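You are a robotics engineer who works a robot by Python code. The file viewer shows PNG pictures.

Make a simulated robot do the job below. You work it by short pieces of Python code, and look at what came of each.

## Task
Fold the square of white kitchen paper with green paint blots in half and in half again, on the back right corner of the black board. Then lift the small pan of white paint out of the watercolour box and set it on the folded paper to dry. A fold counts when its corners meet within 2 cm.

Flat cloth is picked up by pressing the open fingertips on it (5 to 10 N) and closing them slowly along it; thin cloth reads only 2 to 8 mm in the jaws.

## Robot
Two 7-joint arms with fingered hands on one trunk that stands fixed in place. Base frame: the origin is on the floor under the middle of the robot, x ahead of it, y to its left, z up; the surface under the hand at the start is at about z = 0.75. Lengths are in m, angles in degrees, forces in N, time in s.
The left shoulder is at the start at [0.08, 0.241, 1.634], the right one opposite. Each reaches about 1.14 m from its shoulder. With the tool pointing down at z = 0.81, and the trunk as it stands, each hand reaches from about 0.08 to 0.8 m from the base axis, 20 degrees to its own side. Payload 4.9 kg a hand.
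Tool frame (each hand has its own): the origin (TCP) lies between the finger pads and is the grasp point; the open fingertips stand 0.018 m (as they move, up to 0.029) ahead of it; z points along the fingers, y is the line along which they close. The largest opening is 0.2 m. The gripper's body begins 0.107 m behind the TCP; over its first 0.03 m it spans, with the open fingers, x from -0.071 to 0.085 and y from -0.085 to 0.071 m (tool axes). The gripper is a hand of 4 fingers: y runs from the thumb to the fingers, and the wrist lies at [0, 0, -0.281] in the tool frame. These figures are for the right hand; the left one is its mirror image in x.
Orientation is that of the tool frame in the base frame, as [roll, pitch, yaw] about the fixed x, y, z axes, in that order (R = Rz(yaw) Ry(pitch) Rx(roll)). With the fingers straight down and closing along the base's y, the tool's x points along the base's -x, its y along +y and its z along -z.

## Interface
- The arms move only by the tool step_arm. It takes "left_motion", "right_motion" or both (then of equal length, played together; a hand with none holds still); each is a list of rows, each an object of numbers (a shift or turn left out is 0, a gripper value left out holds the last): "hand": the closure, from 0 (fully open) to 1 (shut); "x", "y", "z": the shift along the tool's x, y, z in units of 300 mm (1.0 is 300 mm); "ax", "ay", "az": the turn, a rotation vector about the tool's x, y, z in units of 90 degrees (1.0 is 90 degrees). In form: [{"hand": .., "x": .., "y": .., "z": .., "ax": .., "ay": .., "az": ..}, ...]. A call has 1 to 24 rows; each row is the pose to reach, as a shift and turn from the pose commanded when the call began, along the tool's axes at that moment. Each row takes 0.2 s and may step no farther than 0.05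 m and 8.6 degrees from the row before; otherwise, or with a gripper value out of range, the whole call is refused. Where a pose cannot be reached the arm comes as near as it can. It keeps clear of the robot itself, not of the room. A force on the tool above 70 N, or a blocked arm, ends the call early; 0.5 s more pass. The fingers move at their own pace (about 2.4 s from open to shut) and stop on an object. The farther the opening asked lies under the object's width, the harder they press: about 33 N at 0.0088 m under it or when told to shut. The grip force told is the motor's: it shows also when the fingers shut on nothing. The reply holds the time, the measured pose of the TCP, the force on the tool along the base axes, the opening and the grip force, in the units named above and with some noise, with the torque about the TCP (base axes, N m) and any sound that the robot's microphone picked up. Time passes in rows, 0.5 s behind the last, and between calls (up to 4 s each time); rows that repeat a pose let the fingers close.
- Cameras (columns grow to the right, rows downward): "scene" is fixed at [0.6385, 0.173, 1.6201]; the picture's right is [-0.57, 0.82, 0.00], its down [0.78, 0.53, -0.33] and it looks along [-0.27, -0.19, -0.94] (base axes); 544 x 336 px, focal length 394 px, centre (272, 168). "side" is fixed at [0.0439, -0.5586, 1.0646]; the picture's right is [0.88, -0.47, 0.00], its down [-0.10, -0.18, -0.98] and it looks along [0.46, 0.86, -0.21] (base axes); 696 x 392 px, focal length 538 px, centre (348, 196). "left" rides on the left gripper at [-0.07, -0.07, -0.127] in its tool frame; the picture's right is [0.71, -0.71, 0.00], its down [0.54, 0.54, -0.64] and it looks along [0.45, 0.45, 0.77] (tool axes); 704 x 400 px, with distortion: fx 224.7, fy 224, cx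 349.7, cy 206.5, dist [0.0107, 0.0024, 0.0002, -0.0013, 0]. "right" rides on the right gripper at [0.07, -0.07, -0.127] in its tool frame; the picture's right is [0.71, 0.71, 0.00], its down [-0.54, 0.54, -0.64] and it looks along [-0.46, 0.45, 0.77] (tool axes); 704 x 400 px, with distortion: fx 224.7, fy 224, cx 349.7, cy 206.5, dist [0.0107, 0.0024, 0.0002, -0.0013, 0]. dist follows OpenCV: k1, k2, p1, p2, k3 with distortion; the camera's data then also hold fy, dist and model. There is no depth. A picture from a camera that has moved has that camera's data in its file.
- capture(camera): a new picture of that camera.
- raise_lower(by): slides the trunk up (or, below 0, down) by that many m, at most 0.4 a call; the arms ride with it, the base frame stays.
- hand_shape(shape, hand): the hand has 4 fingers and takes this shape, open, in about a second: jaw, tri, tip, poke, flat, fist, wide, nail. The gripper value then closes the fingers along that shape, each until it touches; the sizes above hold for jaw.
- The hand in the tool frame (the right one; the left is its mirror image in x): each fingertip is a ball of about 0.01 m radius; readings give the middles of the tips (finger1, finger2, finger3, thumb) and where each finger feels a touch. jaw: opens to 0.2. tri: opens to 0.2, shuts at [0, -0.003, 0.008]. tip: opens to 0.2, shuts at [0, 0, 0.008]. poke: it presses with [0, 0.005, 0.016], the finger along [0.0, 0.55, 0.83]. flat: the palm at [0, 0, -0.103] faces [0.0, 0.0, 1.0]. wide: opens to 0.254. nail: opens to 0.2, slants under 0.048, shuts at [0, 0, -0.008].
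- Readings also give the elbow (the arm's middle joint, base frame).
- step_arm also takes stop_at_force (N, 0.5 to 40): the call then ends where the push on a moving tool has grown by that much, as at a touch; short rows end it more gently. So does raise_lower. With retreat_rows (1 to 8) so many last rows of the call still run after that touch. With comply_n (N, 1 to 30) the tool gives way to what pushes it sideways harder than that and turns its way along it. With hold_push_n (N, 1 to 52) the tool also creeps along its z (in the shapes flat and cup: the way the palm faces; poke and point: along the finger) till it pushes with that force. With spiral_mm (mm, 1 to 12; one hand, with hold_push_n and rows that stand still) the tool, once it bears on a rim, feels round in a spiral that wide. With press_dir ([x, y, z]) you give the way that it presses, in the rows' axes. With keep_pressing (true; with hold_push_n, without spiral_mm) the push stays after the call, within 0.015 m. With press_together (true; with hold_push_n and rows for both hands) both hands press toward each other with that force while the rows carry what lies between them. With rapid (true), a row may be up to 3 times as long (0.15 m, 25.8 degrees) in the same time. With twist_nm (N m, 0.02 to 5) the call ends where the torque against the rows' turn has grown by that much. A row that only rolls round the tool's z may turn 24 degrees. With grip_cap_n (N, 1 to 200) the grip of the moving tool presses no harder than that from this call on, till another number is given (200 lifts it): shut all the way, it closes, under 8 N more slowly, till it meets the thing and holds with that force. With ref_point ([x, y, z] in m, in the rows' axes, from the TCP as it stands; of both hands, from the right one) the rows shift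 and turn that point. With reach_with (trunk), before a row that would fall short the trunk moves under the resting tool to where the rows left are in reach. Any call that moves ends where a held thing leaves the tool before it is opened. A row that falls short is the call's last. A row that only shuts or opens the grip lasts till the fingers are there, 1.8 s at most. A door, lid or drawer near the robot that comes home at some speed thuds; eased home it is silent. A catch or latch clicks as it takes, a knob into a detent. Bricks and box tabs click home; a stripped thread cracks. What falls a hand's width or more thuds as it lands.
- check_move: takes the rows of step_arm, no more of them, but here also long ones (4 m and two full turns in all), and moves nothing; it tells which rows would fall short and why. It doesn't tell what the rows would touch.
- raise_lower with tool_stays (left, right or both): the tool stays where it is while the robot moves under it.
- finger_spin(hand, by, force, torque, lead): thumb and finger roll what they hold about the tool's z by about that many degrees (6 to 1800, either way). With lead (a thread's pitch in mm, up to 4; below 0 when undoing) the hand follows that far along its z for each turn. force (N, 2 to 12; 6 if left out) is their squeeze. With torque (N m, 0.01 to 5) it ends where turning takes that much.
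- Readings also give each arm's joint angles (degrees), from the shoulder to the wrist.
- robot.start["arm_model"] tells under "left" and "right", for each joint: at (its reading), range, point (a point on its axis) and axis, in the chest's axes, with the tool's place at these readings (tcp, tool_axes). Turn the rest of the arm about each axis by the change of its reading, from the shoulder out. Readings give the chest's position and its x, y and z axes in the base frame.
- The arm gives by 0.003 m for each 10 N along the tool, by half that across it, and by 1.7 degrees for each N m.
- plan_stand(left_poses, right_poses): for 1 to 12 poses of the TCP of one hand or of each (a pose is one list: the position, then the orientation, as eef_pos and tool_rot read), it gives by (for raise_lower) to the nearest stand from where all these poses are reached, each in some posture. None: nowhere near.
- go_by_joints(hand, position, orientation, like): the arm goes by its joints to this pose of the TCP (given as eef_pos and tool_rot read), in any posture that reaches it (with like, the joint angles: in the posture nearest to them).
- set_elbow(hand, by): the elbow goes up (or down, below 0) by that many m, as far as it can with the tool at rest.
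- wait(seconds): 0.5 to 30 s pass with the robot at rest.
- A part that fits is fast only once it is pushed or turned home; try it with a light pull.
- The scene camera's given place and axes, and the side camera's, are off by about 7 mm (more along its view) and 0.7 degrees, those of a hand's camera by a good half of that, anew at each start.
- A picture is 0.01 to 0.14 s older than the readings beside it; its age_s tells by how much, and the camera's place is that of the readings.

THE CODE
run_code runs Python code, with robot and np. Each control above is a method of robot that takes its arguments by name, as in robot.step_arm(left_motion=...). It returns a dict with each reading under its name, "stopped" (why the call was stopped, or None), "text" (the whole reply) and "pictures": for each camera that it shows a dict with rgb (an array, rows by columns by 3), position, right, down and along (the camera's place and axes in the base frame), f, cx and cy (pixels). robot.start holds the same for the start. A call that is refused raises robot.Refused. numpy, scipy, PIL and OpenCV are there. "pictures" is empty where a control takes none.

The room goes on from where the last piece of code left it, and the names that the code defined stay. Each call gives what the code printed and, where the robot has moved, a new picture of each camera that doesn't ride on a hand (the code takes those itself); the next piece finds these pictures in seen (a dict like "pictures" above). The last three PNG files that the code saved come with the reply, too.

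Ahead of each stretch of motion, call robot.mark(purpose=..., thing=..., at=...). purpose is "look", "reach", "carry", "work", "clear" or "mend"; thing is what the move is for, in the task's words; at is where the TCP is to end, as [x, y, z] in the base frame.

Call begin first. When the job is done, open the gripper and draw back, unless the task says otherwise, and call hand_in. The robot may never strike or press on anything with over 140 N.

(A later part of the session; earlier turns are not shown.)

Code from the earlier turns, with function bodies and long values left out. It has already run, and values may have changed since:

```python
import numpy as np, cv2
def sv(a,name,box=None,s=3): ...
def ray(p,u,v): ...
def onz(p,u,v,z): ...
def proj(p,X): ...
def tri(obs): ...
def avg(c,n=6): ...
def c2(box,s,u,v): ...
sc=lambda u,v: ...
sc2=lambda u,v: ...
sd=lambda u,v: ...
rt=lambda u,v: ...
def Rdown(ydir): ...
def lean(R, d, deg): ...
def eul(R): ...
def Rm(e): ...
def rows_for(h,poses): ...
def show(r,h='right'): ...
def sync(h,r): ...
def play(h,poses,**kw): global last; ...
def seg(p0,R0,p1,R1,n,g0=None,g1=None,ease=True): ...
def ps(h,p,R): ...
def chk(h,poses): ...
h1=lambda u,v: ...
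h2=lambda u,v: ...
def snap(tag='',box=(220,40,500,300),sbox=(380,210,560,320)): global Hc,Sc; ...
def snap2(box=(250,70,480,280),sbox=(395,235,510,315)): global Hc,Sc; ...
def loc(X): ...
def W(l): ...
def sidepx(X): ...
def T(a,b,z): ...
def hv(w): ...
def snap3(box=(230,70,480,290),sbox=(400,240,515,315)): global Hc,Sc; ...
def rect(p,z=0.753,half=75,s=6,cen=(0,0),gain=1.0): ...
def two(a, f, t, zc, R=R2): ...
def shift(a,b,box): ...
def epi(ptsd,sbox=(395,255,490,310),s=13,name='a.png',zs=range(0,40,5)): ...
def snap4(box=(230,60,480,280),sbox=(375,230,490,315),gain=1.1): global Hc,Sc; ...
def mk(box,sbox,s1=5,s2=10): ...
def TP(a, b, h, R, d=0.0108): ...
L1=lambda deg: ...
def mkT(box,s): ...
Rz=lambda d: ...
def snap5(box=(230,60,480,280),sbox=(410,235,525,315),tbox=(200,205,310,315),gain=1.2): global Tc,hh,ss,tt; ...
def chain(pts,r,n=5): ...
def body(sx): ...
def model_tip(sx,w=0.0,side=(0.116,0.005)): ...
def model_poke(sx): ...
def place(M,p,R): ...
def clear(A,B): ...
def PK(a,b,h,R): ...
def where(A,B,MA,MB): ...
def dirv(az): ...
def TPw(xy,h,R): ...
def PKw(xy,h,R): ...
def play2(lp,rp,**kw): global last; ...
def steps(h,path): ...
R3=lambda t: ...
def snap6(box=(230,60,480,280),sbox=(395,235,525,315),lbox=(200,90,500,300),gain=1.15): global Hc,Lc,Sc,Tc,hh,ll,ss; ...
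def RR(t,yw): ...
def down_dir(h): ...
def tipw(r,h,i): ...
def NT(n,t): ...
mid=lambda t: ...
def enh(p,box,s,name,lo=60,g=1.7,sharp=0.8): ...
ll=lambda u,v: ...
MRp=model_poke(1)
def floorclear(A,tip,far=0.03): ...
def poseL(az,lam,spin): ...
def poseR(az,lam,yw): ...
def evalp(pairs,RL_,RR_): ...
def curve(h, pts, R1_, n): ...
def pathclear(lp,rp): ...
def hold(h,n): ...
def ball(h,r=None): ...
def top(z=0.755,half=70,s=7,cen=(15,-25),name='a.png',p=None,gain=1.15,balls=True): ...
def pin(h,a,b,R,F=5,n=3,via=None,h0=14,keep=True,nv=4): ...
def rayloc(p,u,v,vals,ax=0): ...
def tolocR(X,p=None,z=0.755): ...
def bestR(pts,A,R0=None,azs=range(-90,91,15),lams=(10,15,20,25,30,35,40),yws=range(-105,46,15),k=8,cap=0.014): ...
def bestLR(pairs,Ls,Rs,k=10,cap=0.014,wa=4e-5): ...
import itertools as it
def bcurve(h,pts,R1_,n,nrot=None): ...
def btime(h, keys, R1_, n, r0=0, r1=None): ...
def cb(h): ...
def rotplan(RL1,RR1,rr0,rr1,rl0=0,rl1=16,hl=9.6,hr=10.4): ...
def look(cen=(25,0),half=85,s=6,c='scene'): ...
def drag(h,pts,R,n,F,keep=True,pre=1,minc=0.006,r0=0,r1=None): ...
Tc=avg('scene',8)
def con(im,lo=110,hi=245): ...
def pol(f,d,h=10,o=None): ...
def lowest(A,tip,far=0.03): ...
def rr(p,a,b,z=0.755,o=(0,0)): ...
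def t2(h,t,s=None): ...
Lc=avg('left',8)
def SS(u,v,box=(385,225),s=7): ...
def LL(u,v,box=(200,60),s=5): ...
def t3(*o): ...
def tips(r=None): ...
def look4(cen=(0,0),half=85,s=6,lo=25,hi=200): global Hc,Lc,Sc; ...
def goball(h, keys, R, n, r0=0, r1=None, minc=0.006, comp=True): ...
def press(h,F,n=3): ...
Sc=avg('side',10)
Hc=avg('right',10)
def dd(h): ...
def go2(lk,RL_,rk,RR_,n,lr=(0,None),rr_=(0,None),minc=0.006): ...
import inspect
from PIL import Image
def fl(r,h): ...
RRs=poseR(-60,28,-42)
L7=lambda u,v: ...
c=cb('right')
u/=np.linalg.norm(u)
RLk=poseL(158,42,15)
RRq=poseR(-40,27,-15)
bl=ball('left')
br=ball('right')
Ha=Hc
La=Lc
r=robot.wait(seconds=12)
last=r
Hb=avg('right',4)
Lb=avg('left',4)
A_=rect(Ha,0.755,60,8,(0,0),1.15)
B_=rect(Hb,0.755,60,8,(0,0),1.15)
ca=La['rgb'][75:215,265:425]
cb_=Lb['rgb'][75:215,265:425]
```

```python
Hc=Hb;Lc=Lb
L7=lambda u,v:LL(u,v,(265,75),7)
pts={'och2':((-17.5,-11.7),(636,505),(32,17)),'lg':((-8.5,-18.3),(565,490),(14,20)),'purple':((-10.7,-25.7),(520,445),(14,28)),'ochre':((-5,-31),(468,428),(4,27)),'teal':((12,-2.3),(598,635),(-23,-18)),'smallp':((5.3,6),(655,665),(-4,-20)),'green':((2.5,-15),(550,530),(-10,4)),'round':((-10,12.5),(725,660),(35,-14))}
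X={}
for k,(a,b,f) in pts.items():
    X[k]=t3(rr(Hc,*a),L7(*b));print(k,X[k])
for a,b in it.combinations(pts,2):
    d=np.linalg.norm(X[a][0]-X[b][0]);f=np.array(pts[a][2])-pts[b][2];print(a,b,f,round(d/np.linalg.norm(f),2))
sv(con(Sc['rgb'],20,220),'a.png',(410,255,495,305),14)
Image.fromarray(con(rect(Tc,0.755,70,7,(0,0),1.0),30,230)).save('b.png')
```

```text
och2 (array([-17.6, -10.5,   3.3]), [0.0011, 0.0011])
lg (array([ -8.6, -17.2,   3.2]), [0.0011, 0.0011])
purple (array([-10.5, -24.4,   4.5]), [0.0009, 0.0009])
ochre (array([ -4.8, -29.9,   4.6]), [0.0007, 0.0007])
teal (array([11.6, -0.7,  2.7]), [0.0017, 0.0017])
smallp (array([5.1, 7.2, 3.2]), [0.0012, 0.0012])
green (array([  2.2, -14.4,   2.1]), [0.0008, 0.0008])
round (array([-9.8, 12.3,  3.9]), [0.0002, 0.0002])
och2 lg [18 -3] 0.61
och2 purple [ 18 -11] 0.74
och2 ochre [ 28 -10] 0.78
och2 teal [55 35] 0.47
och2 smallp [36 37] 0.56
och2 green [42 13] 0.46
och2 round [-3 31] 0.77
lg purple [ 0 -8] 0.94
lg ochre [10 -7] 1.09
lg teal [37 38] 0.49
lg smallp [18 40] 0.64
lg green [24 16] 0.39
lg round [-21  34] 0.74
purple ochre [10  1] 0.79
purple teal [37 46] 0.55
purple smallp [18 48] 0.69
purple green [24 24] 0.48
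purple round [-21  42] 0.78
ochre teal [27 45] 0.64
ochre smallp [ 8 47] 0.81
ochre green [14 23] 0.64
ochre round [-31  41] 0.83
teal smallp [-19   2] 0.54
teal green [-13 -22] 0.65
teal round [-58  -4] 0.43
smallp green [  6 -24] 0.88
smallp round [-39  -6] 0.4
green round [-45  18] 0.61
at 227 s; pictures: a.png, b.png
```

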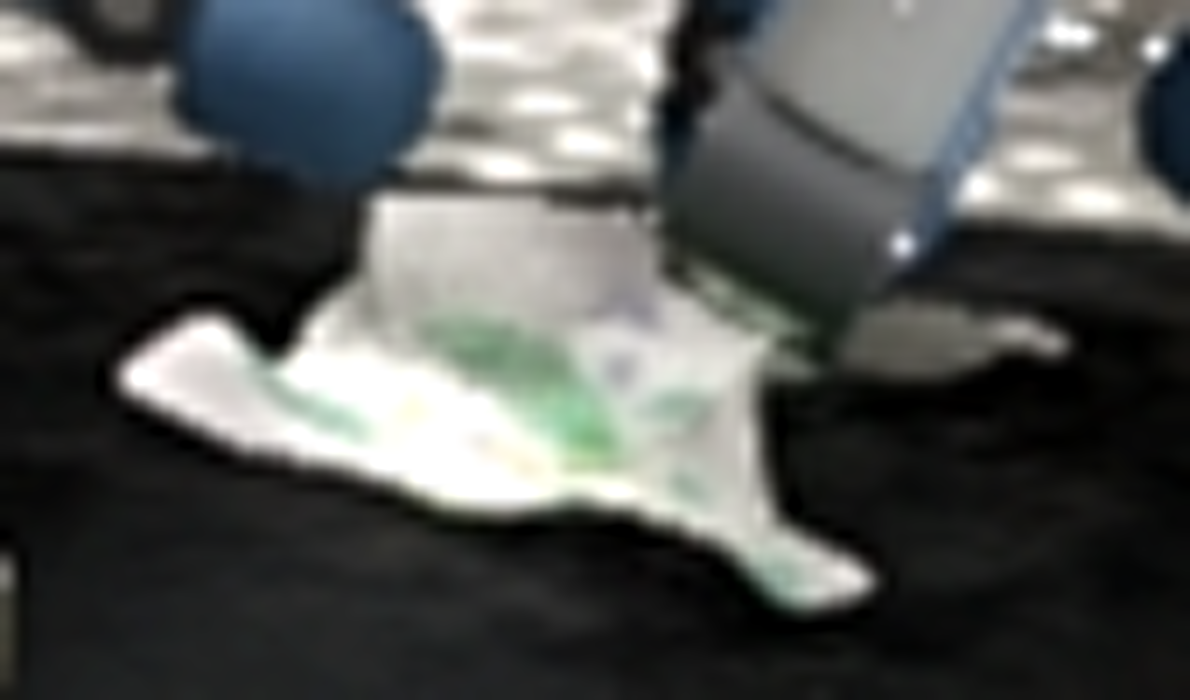

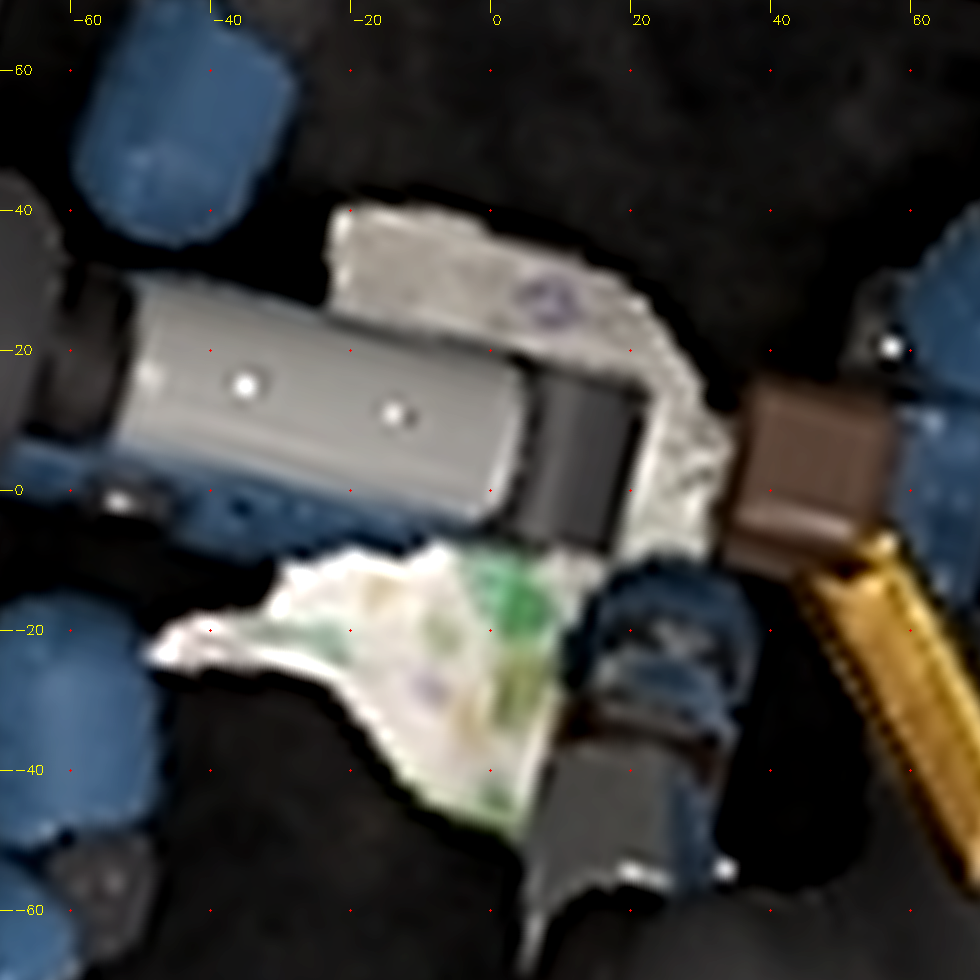

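```python
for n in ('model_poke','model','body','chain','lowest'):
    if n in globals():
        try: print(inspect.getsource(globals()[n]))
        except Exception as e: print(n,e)
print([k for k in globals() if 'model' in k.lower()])
print(MRp.shape); print(np.round(MRp*1000).astype(int).tolist())
print({k:v for k,v in last.items() if 'tip' in k or 'touch' in k})
```

```text
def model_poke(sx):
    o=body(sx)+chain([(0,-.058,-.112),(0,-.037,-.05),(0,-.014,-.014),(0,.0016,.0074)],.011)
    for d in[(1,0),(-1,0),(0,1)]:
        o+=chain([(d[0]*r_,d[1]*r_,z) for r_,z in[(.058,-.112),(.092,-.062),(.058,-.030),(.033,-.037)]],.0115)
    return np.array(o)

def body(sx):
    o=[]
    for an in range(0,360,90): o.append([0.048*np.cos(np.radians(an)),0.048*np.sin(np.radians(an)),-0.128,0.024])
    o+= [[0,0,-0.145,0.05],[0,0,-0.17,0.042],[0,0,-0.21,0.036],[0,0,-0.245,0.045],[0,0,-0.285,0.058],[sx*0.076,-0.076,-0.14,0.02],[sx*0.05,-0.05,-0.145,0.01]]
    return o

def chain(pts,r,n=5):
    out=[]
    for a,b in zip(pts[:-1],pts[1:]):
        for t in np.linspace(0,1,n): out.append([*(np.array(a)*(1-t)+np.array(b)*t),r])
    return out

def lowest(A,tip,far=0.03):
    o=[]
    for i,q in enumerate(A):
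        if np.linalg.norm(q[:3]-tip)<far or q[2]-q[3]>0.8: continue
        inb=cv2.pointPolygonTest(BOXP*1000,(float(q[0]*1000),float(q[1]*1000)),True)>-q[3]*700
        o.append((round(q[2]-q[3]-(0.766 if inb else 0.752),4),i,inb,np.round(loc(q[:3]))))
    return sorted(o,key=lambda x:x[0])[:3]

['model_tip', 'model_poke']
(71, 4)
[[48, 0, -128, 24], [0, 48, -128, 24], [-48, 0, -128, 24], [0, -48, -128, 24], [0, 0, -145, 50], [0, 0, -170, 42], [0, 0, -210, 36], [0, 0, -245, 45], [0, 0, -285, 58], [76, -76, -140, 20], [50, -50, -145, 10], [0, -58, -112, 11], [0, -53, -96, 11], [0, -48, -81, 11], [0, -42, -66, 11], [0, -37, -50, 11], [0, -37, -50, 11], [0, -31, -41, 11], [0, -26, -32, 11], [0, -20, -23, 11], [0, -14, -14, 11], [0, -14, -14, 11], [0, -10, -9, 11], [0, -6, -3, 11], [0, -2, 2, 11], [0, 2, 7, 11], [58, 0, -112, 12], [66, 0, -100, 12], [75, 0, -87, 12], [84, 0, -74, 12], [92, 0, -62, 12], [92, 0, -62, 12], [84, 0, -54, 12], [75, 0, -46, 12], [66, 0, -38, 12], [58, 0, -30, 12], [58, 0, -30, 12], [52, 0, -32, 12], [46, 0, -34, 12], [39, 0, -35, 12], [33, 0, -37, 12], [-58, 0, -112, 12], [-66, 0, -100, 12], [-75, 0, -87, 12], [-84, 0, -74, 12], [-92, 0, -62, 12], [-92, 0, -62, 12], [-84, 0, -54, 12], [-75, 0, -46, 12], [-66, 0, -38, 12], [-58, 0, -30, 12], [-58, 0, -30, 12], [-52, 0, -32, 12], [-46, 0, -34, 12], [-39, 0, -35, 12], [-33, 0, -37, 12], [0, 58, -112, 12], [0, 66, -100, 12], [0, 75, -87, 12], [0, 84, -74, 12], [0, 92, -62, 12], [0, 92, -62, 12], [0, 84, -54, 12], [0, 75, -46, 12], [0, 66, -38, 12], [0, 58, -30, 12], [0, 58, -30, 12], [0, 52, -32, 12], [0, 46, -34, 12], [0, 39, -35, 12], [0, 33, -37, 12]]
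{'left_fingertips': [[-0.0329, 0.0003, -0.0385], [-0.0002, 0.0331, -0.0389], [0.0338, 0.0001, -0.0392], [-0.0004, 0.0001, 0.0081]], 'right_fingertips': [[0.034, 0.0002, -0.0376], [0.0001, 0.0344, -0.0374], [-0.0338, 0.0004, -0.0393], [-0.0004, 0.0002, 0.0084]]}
at 227 s; pictures: none, as the robot has not moved
```

```python
class Lat:
    def __init__(s,n=9,mode='X',Yc=0.5,Yt=1.0,lo=0.4,sc=(0.5,0.8),k=2.0,dw=1.0):
        g=np.linspace(-55,55,n);s.F=np.array([(x,y) for x in g for y in g]);s.n=n
        E=[];w=[];ix=lambda i,j:i*n+j
        for i in range(n):
            for j in range(n):
                if i<n-1:E.append((ix(i,j),ix(i+1,j)));w.append(1)
                if j<n-1:E.append((ix(i,j),ix(i,j+1)));w.append(1)
                if i<n-1 and j<n-1:
                    a=(ix(i,j),ix(i+1,j+1));b=(ix(i+1,j),ix(i,j+1))
                    ds={'X':[a,b],'AC':[b],'BD':[a],'alt':[a] if (i+j)%2==0 else [b]}[mode]
                    for d in ds:E.append(d);w.append(dw)
        s.E=np.array(E);s.w=np.array(w);s.L=np.linalg.norm(s.F[s.E[:,0]]-s.F[s.E[:,1]],axis=1)
        s.X=s.F*np.array(sc);s.r=np.linalg.norm(s.X[s.E[:,0]]-s.X[s.E[:,1]],axis=1);s.Yc,s.Yt,s.lo,s.k=Yc,Yt,lo,k
        s.D=np.zeros((n*n,len(E)));s.D[s.E[:,0],np.arange(len(E))]=1;s.D[s.E[:,1],np.arange(len(E))]=-1
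    def v(s,p): return int(np.argmin(np.linalg.norm(s.F-p,axis=1)))
    def relax(s,fix,it_=60):
        V=np.zeros_like(s.X)
        for _ in range(it_):
            d=s.X[s.E[:,1]]-s.X[s.E[:,0]];l=np.linalg.norm(d,axis=1)+1e-9
            s.r=np.clip(np.clip(s.r,l-s.Yt*s.w/s.k,l+s.Yc*s.w/s.k),s.lo*s.L,s.L)
            f=s.k*(l-s.r);G=s.D@(d*(f/l)[:,None])
            V=0.85*V+G*(0.2/s.k);V[fix]=0;s.X+=V
        return G
    def pull(s,pins,p,dirn,Fmax=4,dmax=70):
        fix=[s.v(q) for q in pins];j=s.v(p);u=np.array(dirn,float)
        if dirn is None or not np.any(u): u=s.X[j]-s.X[fix].mean(0)
        u/=np.linalg.norm(u);d=0
        while d<dmax:
            s.X[j]+=u*0.25;d+=0.25;G=s.relax(fix+[j],40)
            if -G[j]@u>Fmax:break
        s.relax([],200);return d
    def area(s):
        P=s.X.reshape(s.n,s.n,2);a=P[1:,1:]-P[:-1,:-1];b=P[:-1,1:]-P[1:,:-1]
        return float(np.abs(a[...,0]*b[...,1]-a[...,1]*b[...,0]).sum()/2/12100)
    def rep(s):
        dd_=lambda a,b:int(np.linalg.norm(s.X[s.v(a)]-s.X[s.v(b)]))
        return 'A%.2f x%d y%d AC%d BD%d'%(s.area(),dd_((-55,0),(55,0)),dd_((0,-55),(0,55)),dd_((55,-55),(-55,55)),dd_((55,55),(-55,-55)))
import time
for mode in ('X','AC','alt'):
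    for Yc in (1.0,0.5,0.2):
        t0=time.time();m=Lat(mode=mode,Yc=Yc,sc=(0.63,0.58));a0=m.rep();m.pull([(0,-42)],(0,42),(0,0),Fmax=99,dmax=22)
        P=m.X.reshape(9,9,2)
        print(mode,Yc,a0,'->',m.rep(),'centre x',round(np.linalg.norm(P[6,4]-P[2,4])/55,2),'y',round(np.linalg.norm(P[4,6]-P[4,2])/55,2),round(time.time()-t0,1))
```

```text
X 1.0 A0.37 x69 y63 AC94 BD94 -> A0.38 x67 y74 AC94 BD94 centre x 0.6 y 0.66 0.3
X 0.5 A0.37 x69 y63 AC94 BD94 -> A0.36 x61 y75 AC92 BD92 centre x 0.51 y 0.68 0.3
X 0.2 A0.37 x69 y63 AC94 BD94 -> A0.34 x56 y75 AC89 BD89 centre x 0.44 y 0.7 0.2
AC 1.0 A0.37 x69 y63 AC94 BD94 -> A0.37 x68 y71 AC93 BD94 centre x 0.62 y 0.68 0.2
AC 0.5 A0.37 x69 y63 AC94 BD94 -> A0.36 x67 y72 AC89 BD94 centre x 0.6 y 0.7 0.2
AC 0.2 A0.37 x69 y63 AC94 BD94 -> A0.34 x63 y75 AC86 BD93 centre x 0.54 y 0.73 0.2
alt 1.0 A0.37 x69 y63 AC94 BD94 -> A0.38 x68 y73 AC93 BD93 centre x 0.62 y 0.65 0.2
alt 0.5 A0.37 x69 y63 AC94 BD94 -> A0.36 x65 y74 AC92 BD92 centre x 0.56 y 0.67 0.2
alt 0.2 A0.37 x69 y63 AC94 BD94 -> A0.33 x60 y73 AC88 BD88 centre x 0.48 y 0.68 0.2
at 227 s; pictures: none, as the robot has not moved
```

```python
for n in (5,7):
  for mode in ('X','AC','alt'):
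    for Yc in (1.0,0.5,0.2):
        m=Lat(n=n,mode=mode,Yc=Yc,sc=(0.63,0.58));a0=m.rep();m.pull([(0,-55)],(0,55),(0,0),Fmax=99,dmax=24)
        P=m.X.reshape(n,n,2);c=n//2
        print(n,mode,Yc,m.rep(),'centre x',round(np.linalg.norm(P[c+1,c]-P[c-1,c])/(220/(n-1)),2),'y',round(np.linalg.norm(P[c,c+1]-P[c,c-1])/(220/(n-1)),2))
A_,B_,C_,D_=(55,-55),(-55,-55),(-55,55),(55,55);mAD,mBC,mAB,mDC=(55,0),(-55,0),(0,-55),(0,55)
def pullto(m,pins,p,frac=0.97,dirn=None):
    # drag p toward the place where its distances to the pins are frac of flat
    fix=[m.v(q) for q in pins];j=m.v(p);L=[np.linalg.norm(m.F[i]-m.F[j])*frac for i in fix]
    if len(fix)==1: u=m.X[j]-m.X[fix[0]];tg=m.X[fix[0]]+u/np.linalg.norm(u)*L[0]
    else:
        a,b=m.X[fix];d=np.linalg.norm(b-a);ex=(b-a)/d;ey=np.array([-ex[1],ex[0]])
        fe=m.F[fix[1]]-m.F[fix[0]];fp=m.F[j]-m.F[fix[0]];sg=np.sign(fe[0]*fp[1]-fe[1]*fp[0])
        x=(L[0]**2-L[1]**2+d*d)/(2*d);tg=a+ex*x+ey*sg*np.sqrt(max(L[0]**2-x*x,0))
    st=m.X[j].copy();N=max(1,int(np.linalg.norm(tg-st)/0.3));Fm=0
    for t in range(1,N+1):
        m.X[j]=st+(tg-st)*t/N;G=m.relax(fix+[j],40)
    Fm=np.linalg.norm(G[j]);m.relax([],300);return round(Fm,1)
plans={
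 'uni':[([mAB],mDC),([mAD],mBC),([mAB],mDC,0.8)],
 'edges':[([A_],D_),([B_],C_),([A_],B_),([D_],C_)],
 'diag':[([B_],D_,1.0),([A_],C_,0.8)],
 'AD pin':[([A_],D_),([A_,D_],mBC),([A_,D_],B_),([A_,D_],C_),([A_,D_],B_,0.92)],
 'AD pin2':[([A_],D_),([A_,D_],B_),([A_,D_],C_),([A_,D_],mBC)],
 'mid pin':[([mAB],mDC),([mAB,mDC],mBC),([mAB,mDC],mAD)],
 'mid pin+':[([mAB],mDC),([mAB,mDC],B_),([mAB,mDC],C_),([mAB,mDC],mBC),([mAB,mDC],A_),([mAB,mDC],D_),([mAB,mDC],mAD)],
 'diag pin':[([A_],C_),([A_,C_],B_),([A_,C_],D_)],
}
for name,pl in plans.items():
    print(name)
    for n,mode,Yc in [(5,'X',.5),(7,'X',.5),(7,'AC',.3),(7,'alt',.3),(7,'X',.2)]:
        m=Lat(n=n,mode=mode,Yc=Yc,sc=(0.5,0.8));fs=[pullto(m,*s_) for s_ in pl];print('   ',n,mode,Yc,m.rep(),fs)
```

```text
5 X 1.0 A0.40 x69 y85 AC94 BD94 centre x 0.63 y 0.58
5 X 0.5 A0.39 x66 y85 AC93 BD93 centre x 0.6 y 0.59
5 X 0.2 A0.34 x56 y85 AC88 BD88 centre x 0.44 y 0.68
5 AC 1.0 A0.39 x69 y85 AC94 BD93 centre x 0.63 y 0.58
5 AC 0.5 A0.38 x68 y85 AC90 BD91 centre x 0.62 y 0.59
5 AC 0.2 A0.34 x58 y85 AC81 BD92 centre x 0.51 y 0.7
5 alt 1.0 A0.39 x68 y85 AC92 BD92 centre x 0.62 y 0.72
5 alt 0.5 A0.37 x66 y85 AC88 BD88 centre x 0.58 y 0.75
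5 alt 0.2 A0.32 x57 y85 AC85 BD85 centre x 0.44 y 0.77
7 X 1.0 A0.39 x68 y83 AC94 BD94 centre x 0.62 y 0.59
7 X 0.5 A0.38 x67 y83 AC93 BD93 centre x 0.6 y 0.61
7 X 0.2 A0.34 x60 y84 AC89 BD89 centre x 0.45 y 0.63
7 AC 1.0 A0.39 x68 y83 AC93 BD95 centre x 0.63 y 0.58
7 AC 0.5 A0.38 x68 y83 AC93 BD94 centre x 0.63 y 0.57
7 AC 0.2 A0.35 x66 y84 AC84 BD92 centre x 0.57 y 0.59
7 alt 1.0 A0.39 x69 y82 AC94 BD94 centre x 0.63 y 0.61
7 alt 0.5 A0.38 x68 y82 AC94 BD94 centre x 0.62 y 0.59
7 alt 0.2 A0.34 x62 y83 AC89 BD89 centre x 0.47 y 0.61
uni
    5 X 0.5 A0.43 x95 y85 AC94 BD93 [np.float64(5.6), np.float64(5.3), np.float64(3.6)]
    7 X 0.5 A0.44 x97 y83 AC97 BD97 [np.float64(6.5), np.float64(7.2), np.float64(4.9)]
    7 AC 0.3 A0.37 x99 y84 AC74 BD97 [np.float64(3.7), np.float64(5.1), np.float64(2.8)]
    7 alt 0.3 A0.35 x91 y84 AC87 BD84 [np.float64(4.5), np.float64(6.0), np.float64(3.0)]
    7 X 0.2 A0.32 x78 y84 AC87 BD86 [np.float64(6.1), np.float64(8.4), np.float64(4.4)]
edges
    5 X 0.5 A0.43 x55 y84 AC120 BD119 [np.float64(3.0), np.float64(3.0), np.float64(3.6), np.float64(3.5)]
    7 X 0.5 A0.43 x55 y84 AC120 BD121 [np.float64(3.6), np.float64(3.6), np.float64(4.8), np.float64(4.8)]
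    7 AC 0.3 A0.44 x55 y87 AC110 BD132 [np.float64(2.3), np.float64(2.4), np.float64(3.0), np.float64(2.7)]
    7 alt 0.3 A0.41 x54 y79 AC120 BD120 [np.float64(2.9), np.float64(2.9), np.float64(3.6), np.float64(3.4)]
    7 X 0.2 A0.35 x53 y68 AC112 BD113 [np.float64(3.6), np.float64(3.6), np.float64(4.4), np.float64(4.3)]
diag
    5 X 0.5 A0.48 x54 y85 AC120 BD145 [np.float64(7.3), np.float64(4.2)]
    7 X 0.5 A0.45 x53 y85 AC117 BD141 [np.float64(10.6), np.float64(6.5)]
    7 AC 0.3 A0.28 x38 y61 AC118 BD120 [np.float64(4.1), np.float64(5.6)]
    7 alt 0.3 A0.40 x52 y86 AC119 BD123 [np.float64(6.7), np.float64(3.4)]
    7 X 0.2 A0.35 x45 y68 AC116 BD130 [np.float64(9.9), np.float64(6.4)]
AD pin
    5 X 0.5 A0.58 x87 y69 AC142 BD139 [np.float64(3.0), np.float64(8.6), np.float64(6.3), np.float64(6.1), np.float64(3.7)]
    7 X 0.5 A0.54 x83 y70 AC139 BD137 [np.float64(3.6), np.float64(11.8), np.float64(8.7), np.float64(8.6), np.float64(5.7)]
    7 AC 0.3 A0.41 x67 y64 AC127 BD138 [np.float64(2.3), np.float64(8.7), np.float64(3.5), np.float64(8.7), np.float64(2.2)]
    7 alt 0.3 A0.47 x71 y75 AC125 BD139 [np.float64(2.9), np.float64(9.0), np.float64(6.3), np.float64(6.6), np.float64(3.7)]
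    7 X 0.2 A0.35 x60 y51 AC120 BD134 [np.float64(3.6), np.float64(11.4), np.float64(9.6), np.float64(10.1), np.float64(7.3)]
AD pin2
    5 X 0.5 A0.56 x82 y73 AC142 BD135 [np.float64(3.0), np.float64(8.0), np.float64(7.3), np.float64(7.9)]
    7 X 0.5 A0.55 x79 y77 AC141 BD136 [np.float64(3.6), np.float64(10.7), np.float64(9.6), np.float64(9.8)]
    7 AC 0.3 A0.44 x79 y67 AC133 BD134 [np.float64(2.3), np.float64(4.6), np.float64(9.2), np.float64(6.0)]
    7 alt 0.3 A0.47 x80 y76 AC132 BD124 [np.float64(2.9), np.float64(7.3), np.float64(6.8), np.float64(6.7)]
    7 X 0.2 A0.40 x77 y59 AC130 BD124 [np.float64(3.6), np.float64(10.4), np.float64(10.0), np.float64(10.0)]
mid pin
    5 X 0.5 A0.44 x84 y101 AC100 BD99 [np.float64(5.6), np.float64(6.0), np.float64(6.0)]
    7 X 0.5 A0.40 x79 y97 AC98 BD98 [np.float64(6.5), np.float64(9.1), np.float64(9.6)]
    7 AC 0.3 A0.33 x78 y98 AC84 BD81 [np.float64(3.7), np.float64(6.0), np.float64(6.2)]
    7 alt 0.3 A0.33 x74 y94 AC87 BD81 [np.float64(4.5), np.float64(5.2), np.float64(5.2)]
    7 X 0.2 A0.34 x75 y93 AC88 BD89 [np.float64(6.1), np.float64(8.5), np.float64(9.2)]
mid pin+
    5 X 0.5 A0.52 x82 y99 AC122 BD122 [np.float64(5.6), np.float64(6.2), np.float64(6.0), np.float64(5.6), np.float64(6.2), np.float64(6.3), np.float64(5.6)]
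    7 X 0.5 A0.50 x82 y93 AC126 BD122 [np.float64(6.5), np.float64(7.9), np.float64(7.9), np.float64(7.8), np.float64(8.4), np.float64(8.4), np.float64(8.0)]
    7 AC 0.3 A0.35 x73 y90 AC105 BD100 [np.float64(3.7), np.float64(3.2), np.float64(6.6), np.float64(4.9), np.float64(6.9), np.float64(3.3), np.float64(5.8)]
    7 alt 0.3 A0.36 x70 y88 AC98 BD90 [np.float64(4.5), np.float64(5.0), np.float64(5.1), np.float64(4.7), np.float64(5.7), np.float64(5.3), np.float64(5.1)]
    7 X 0.2 A0.35 x76 y86 AC104 BD104 [np.float64(6.1), np.float64(7.6), np.float64(7.2), np.float64(7.3), np.float64(8.5), np.float64(8.0), np.float64(8.0)]
diag pin
    5 X 0.5 A0.46 x54 y78 AC140 BD119 [np.float64(6.9), np.float64(4.6), np.float64(4.7)]
    7 X 0.5 A0.44 x54 y79 AC136 BD119 [np.float64(9.5), np.float64(6.0), np.float64(6.4)]
    7 AC 0.3 A0.35 x49 y70 AC133 BD121 [np.float64(8.3), np.float64(3.9), np.float64(3.8)]
    7 alt 0.3 A0.34 x51 y76 AC136 BD106 [np.float64(5.7), np.float64(5.1), np.float64(4.9)]
    7 X 0.2 A0.33 x47 y63 AC129 BD108 [np.float64(7.9), np.float64(6.3), np.float64(6.6)]
at 227 s; pictures: none, as the robot has not moved
```

```python
robot.mark(purpose="mend",thing="kitchen paper",at=[float(x) for x in W((18,-11,10))])
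r=go2([(3,(-20,1,24)),(6,(-22,0.5,14))],RLk,[(3,(14,-9,22)),(6,(18,-11,13))],RRq,6)
look(cen=(0,0),half=85,s=6)
sv(con(Lc['rgb'],20,220),'c.png',(265,95,425,235),7)
```

```text
clear 0.005 0.011 (np.float64(0.007), np.float64(0.0)) (np.float64(0.007), np.float64(0.0))
Traceback (most recent call last):
  File "code161", line 2, in <module>
    r=go2([(3,(-20,1,24)),(6,(-22,0.5,14))],RLk,[(3,(14,-9,22)),(6,(18,-11,13))],RRq,6)
  File "code139", line 7, in go2
    assert pc[0].min()>minc and pc[1].min()>0.001
           ^^^^^^^^^^^^^^^^^^^^^^^^^^^^^^^^^^^^^^
AssertionError
at 227 s; pictures: none, as the robot has not moved
```

```python
lk=[(3,(-21,1,24)),(6,(-22,0.5,14))];rk=[(3,(16,-10,22)),(6,(18,-11,13))]
for l in [(158,42,15),(158,42,20),(158,45,15),(165,42,15),(158,42,10)]:
  for r_ in [(-40,27,-15),(-40,29,-22),(-35,27,-10),(-45,29,-20)]:
    lp=btime('left',[(k,np.array(q)+dd('left')) for k,q in lk],poseL(*l),6,0,4);rp=btime('right',[(k,np.array(q)+dd('right')) for k,q in rk],poseR(*r_),6,0,4)
    pc=pathclear(lp,rp);print(l,r_,pc[0],pc[1].min())
```

```text
(158, 42, 15) (-40, 27, -15) [0.015 0.009 0.007 0.006 0.007 0.008] 0.011
(158, 42, 15) (-40, 29, -22) [0.015 0.009 0.005 0.005 0.005 0.007] 0.011
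(158, 42, 15) (-35, 27, -10) [0.016 0.01  0.008 0.007 0.008 0.009] 0.011
(158, 42, 15) (-45, 29, -20) [0.016 0.01  0.007 0.007 0.007 0.008] 0.011
(158, 42, 20) (-40, 27, -15) [0.016 0.011 0.01  0.011 0.011 0.012] 0.011
(158, 42, 20) (-40, 29, -22) [0.016 0.011 0.009 0.009 0.009 0.011] 0.011
(158, 42, 20) (-35, 27, -10) [0.017 0.012 0.011 0.012 0.012 0.013] 0.011
(158, 42, 20) (-45, 29, -20) [0.016 0.012 0.01  0.011 0.011 0.012] 0.011
(158, 45, 15) (-40, 27, -15) [0.016 0.011 0.008 0.009 0.009 0.01 ] 0.009
(158, 45, 15) (-40, 29, -22) [0.016 0.01  0.007 0.007 0.008 0.009] 0.009
(158, 45, 15) (-35, 27, -10) [0.016 0.011 0.009 0.01  0.01  0.011] 0.009
(158, 45, 15) (-45, 29, -20) [0.016 0.011 0.009 0.009 0.009 0.011] 0.009
(165, 42, 15) (-40, 27, -15) [0.016 0.011 0.009 0.009 0.009 0.01 ] 0.011
(165, 42, 15) (-40, 29, -22) [0.016 0.01  0.007 0.007 0.008 0.009] 0.011
(165, 42, 15) (-35, 27, -10) [0.016 0.011 0.009 0.01  0.01  0.012] 0.011
(165, 42, 15) (-45, 29, -20) [0.016 0.011 0.009 0.009 0.01  0.011] 0.011
(158, 42, 10) (-40, 27, -15) [0.014 0.007 0.003 0.002 0.003 0.004] 0.01
(158, 42, 10) (-40, 29, -22) [0.014 0.007 0.002 0.001 0.002 0.003] 0.01
(158, 42, 10) (-35, 27, -10) [0.015 0.008 0.004 0.003 0.004 0.005] 0.01
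(158, 42, 10) (-45, 29, -20) [0.015 0.008 0.004 0.003 0.003 0.005] 0.01
at 227 s; pictures: none, as the robot has not moved
```

```python
RLk=poseL(158,42,20)
r=go2(lk,RLk,rk,RRq,6,(0,4),(0,4))
look(cen=(0,0),half=85,s=6)
sv(con(Lc['rgb'],20,220),'c.png',(265,95,425,235),7)
```

```text
clear 0.01 0.011 (np.float64(0.007), np.float64(1.4)) (np.float64(0.006), np.float64(0.0))
t 228.1 stopped None | pos [0.5581, 0.1173, 0.7705] rot [140.0, 13.2, 43.8] F [-0.3, 0.1, -1.0] w 0.0002 gf 0.0
t 228.1 stopped None | pos [0.586, 0.0737, 0.7732] rot [-155.2, -11.0, 33.1] F [-0.7, -0.3, -0.6] w 0.0001 gf 0.2
[-25.0217   0.5038  12.6129] [ 16.3    -11.094   13.5561]
at 228 s; pictures: scene, side, b.png, a.png, c.png
```

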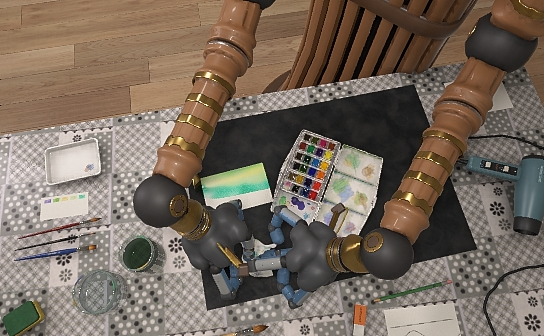

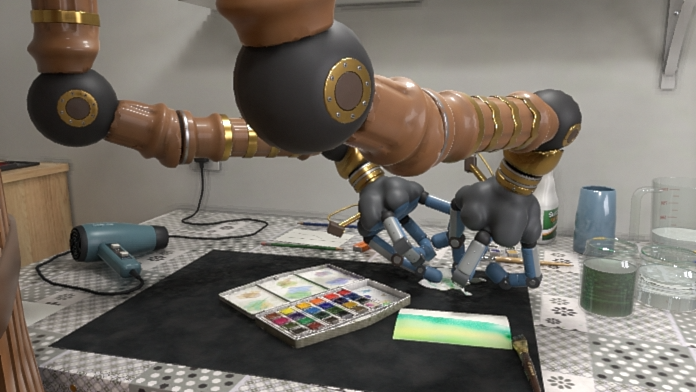

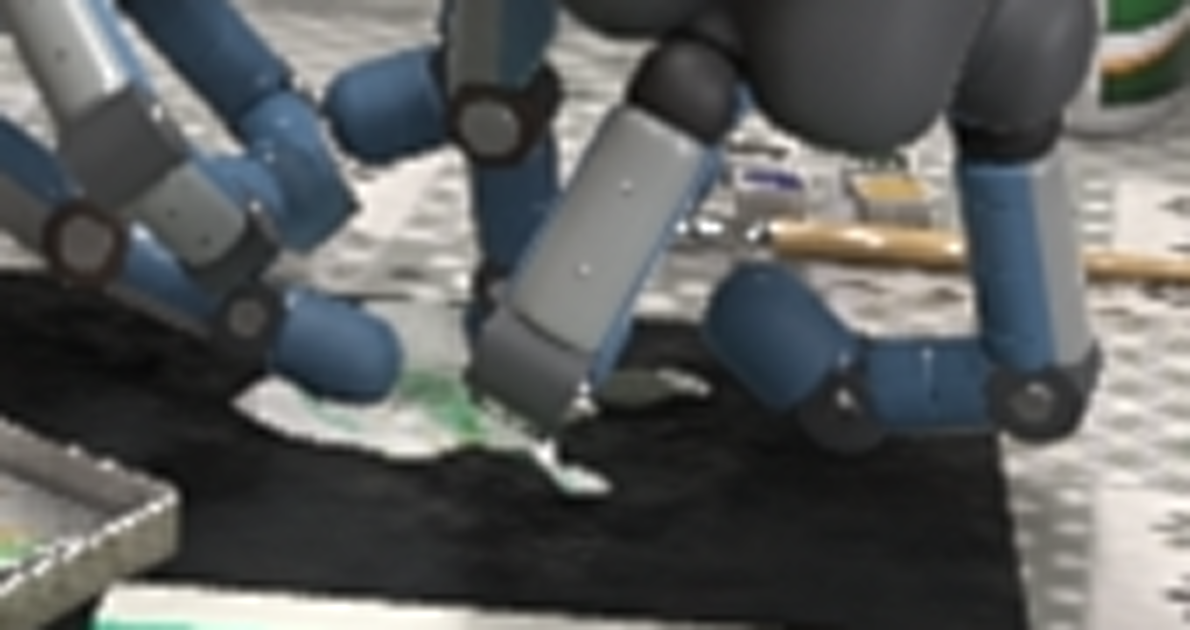

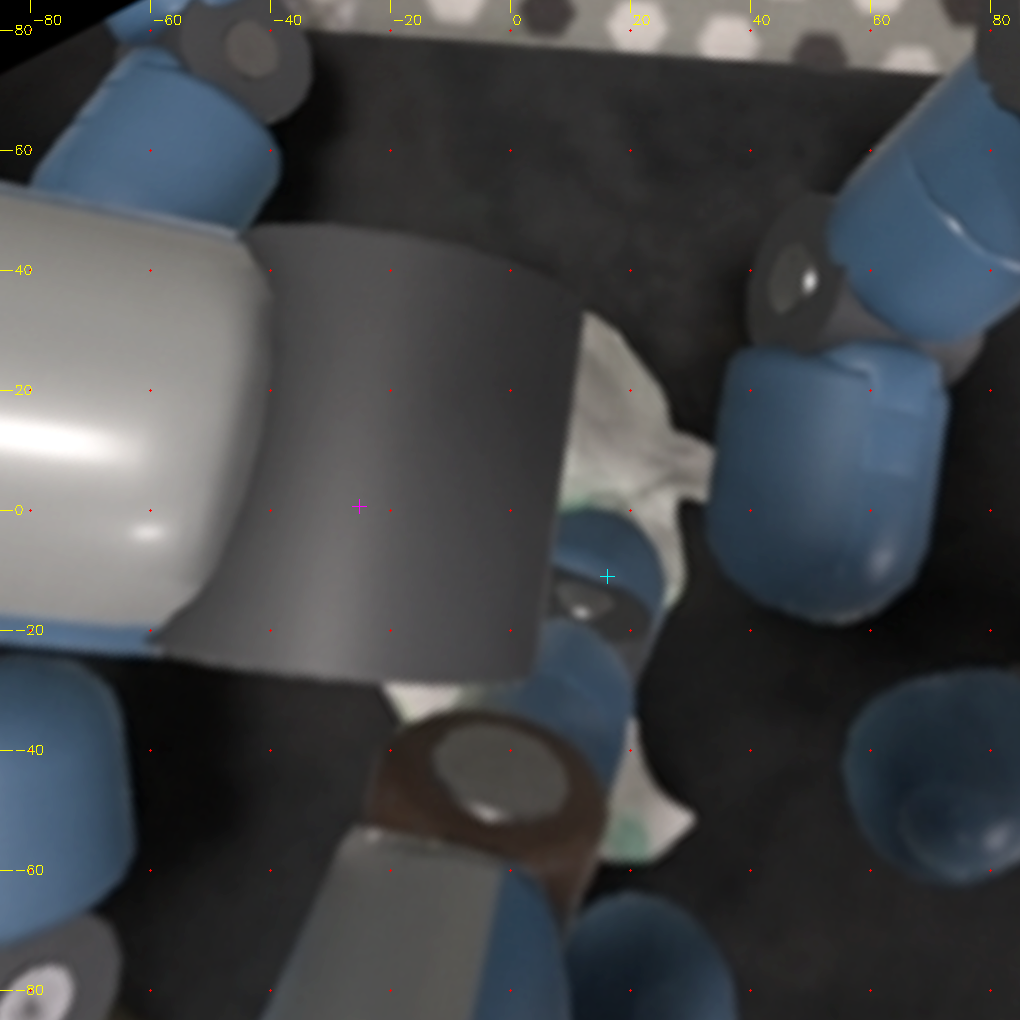

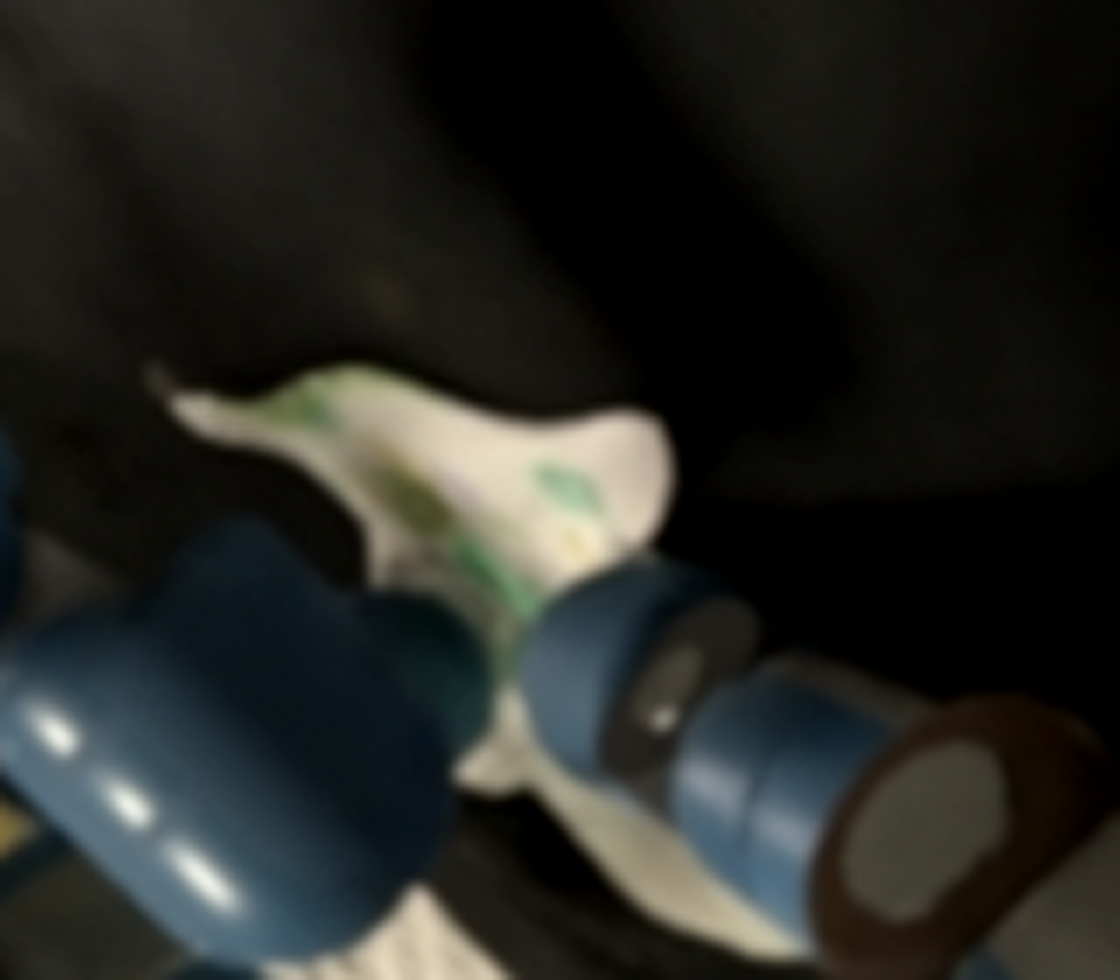

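```python
c=cb('left');r=play('left',bcurve('left',[(c[0]+2.5,c[1],c[2])],RLk,2)+[],hold_push_n=8,press_dir=down_dir('left'),keep_pressing=True)
print(ball('left'),fl(r,'left'))
r=press('right',6,2);print(fl(r,'left'),fl(r,'right'))
c=cb('right');u=(ball('right')-ball('left'))[:2];u/=np.linalg.norm(u)
robot.mark(purpose="mend",thing="kitchen paper",at=[float(x) for x in W((*(c[:2]+u*34),10))])
r=drag('right',[c[:2]+u*34],RRq,14,6,pre=0)
print(fl(r,'left'),fl(r,'right'))
look(cen=(10,0),half=85,s=6)
sv(con(Lc['rgb'],20,220),'c.png',(265,95,425,235),7)
```

```text
t 229.0 stopped None | pos [0.5602, 0.1164, 0.7658] rot [140.0, 13.2, 43.8] F [-0.6, -0.6, 4.3] w 0.0002 gf 0.0
[-22.7824   1.5739  10.2169] [-0.1 -0.8  4.3]
t 229.9 stopped None | pos [0.5855, 0.073, 0.7687] rot [-155.2, -10.9, 33.1] F [-0.2, -0.5, 1.0] w 0.0001 gf 0.0
[-20.1451   1.9965  11.28  ] [ 16.3528 -11.9651   9.0542]
[-1.5 -0.8  6.8] [ 0.2 -0.5  1. ]
clear 0.013 0.008 (np.float64(0.003), np.float64(0.0))
t 232.9 stopped None | pos [0.602, 0.0454, 0.7692] rot [-155.0, -11.1, 33.1] F [-1.4, 2.7, 6.3] w 0.0001 gf 0.0
[-21.7975   0.5769  10.9333] [ 46.5891 -22.8273   9.5695] [2.0, -0.1, 8.3] 
[1.6 1.2 8.3] [-2.8  1.2  6.3]
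at 233 s; pictures: scene, side, b.png, a.png, c.png
```

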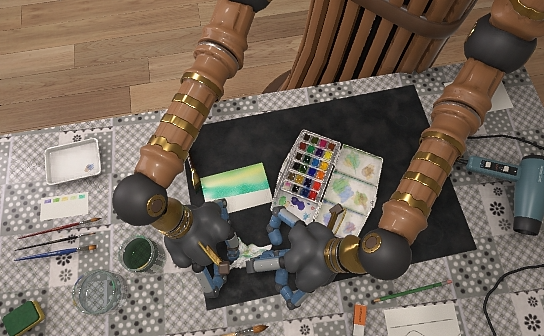

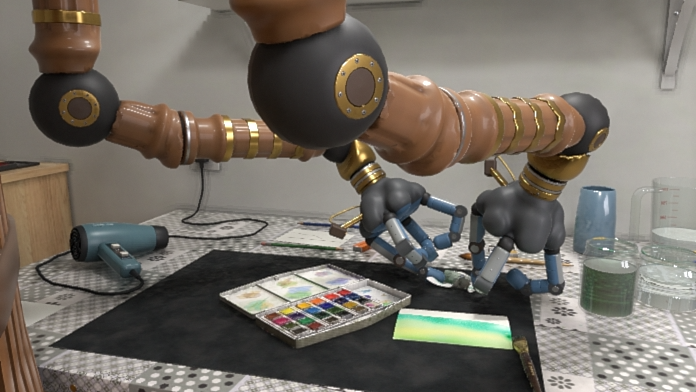

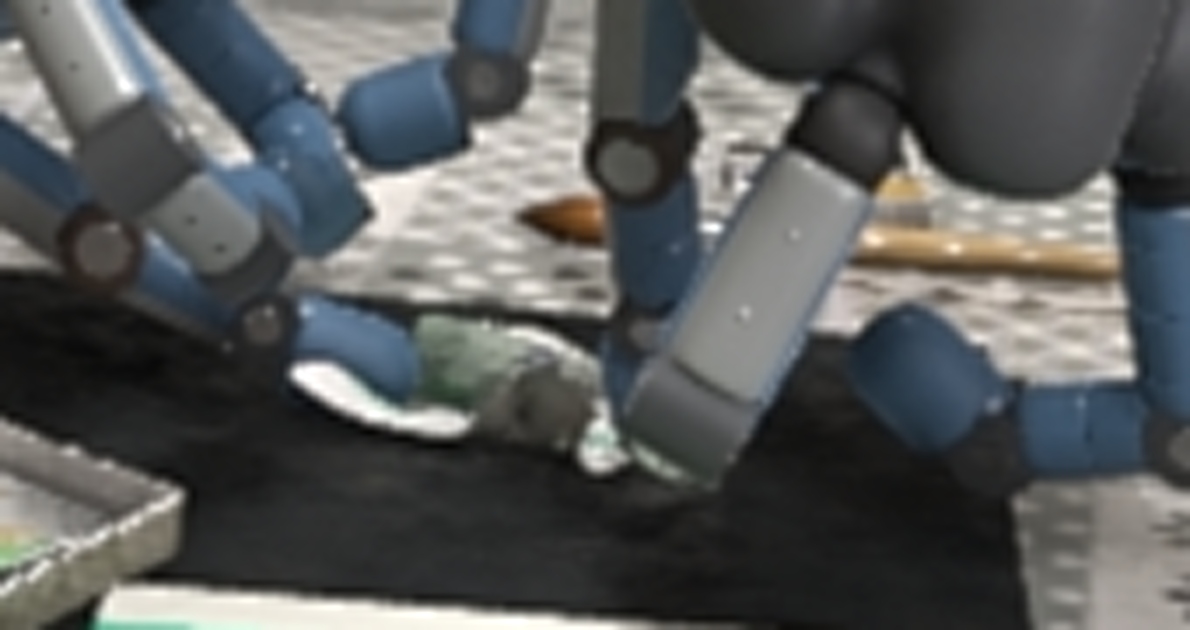

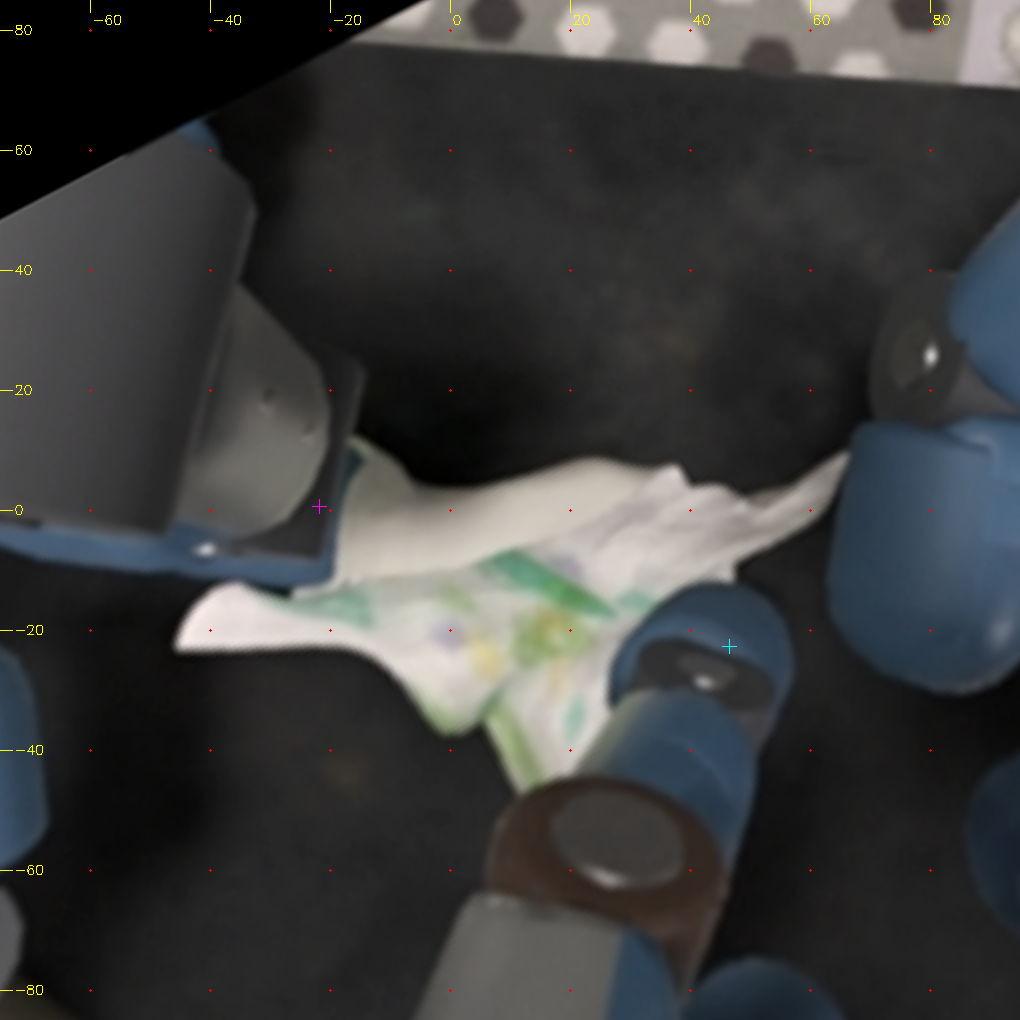

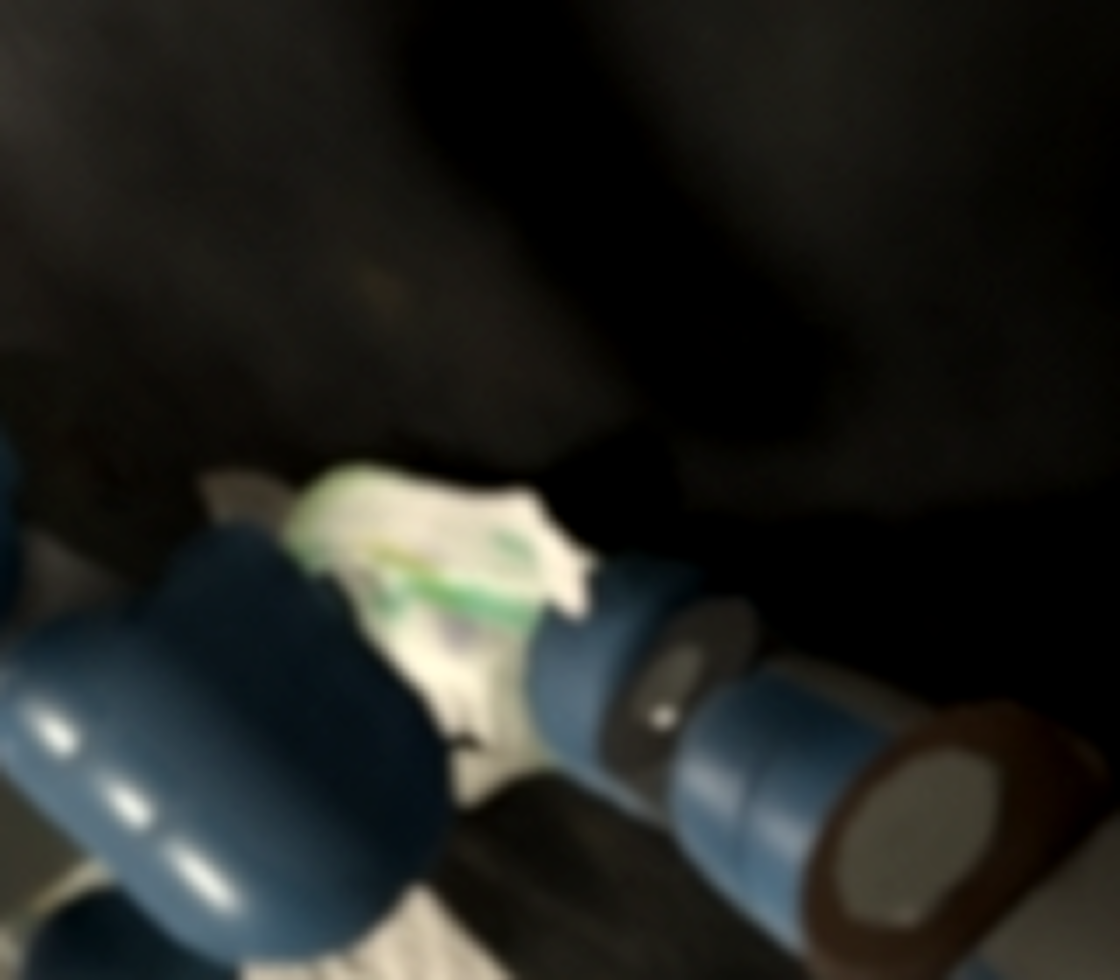

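```python
Image.fromarray(con(rect(Hc,0.755,60,9,(12,-15),1.0),80,215)).save('a.png')
sv(con(Lc['rgb'],60,235),'b.png',(295,150,365,220),14)
sv(con(Sc['rgb'],20,220),'c.png',(415,255,500,305),14)
L7=lambda u,v:LL(u,v,(265,95),7)
print('smallp',t3(rr(Hc,19.5,-9.5),L7(457,635)),'teal',t3(rr(Hc,31,-15),L7(385,600)),'tealbig',t3(rr(Hc,-19,-16),L7(515,545)),'gtip',t3(rr(Hc,27,-17),L7(400,577)))
```

```text
smallp (array([18.9, -7.1,  2.4]), [0.0025, 0.0025]) teal (array([ 30.6, -14.1,   1.5]), [0.0012, 0.0012]) tealbig (array([-17.9, -14.2,   6.1]), [0.0012, 0.0012]) gtip (array([ 26.2, -15.9,  -0.4]), [0.0017, 0.0017])
at 233 s; pictures: a.png, b.png, c.png
```

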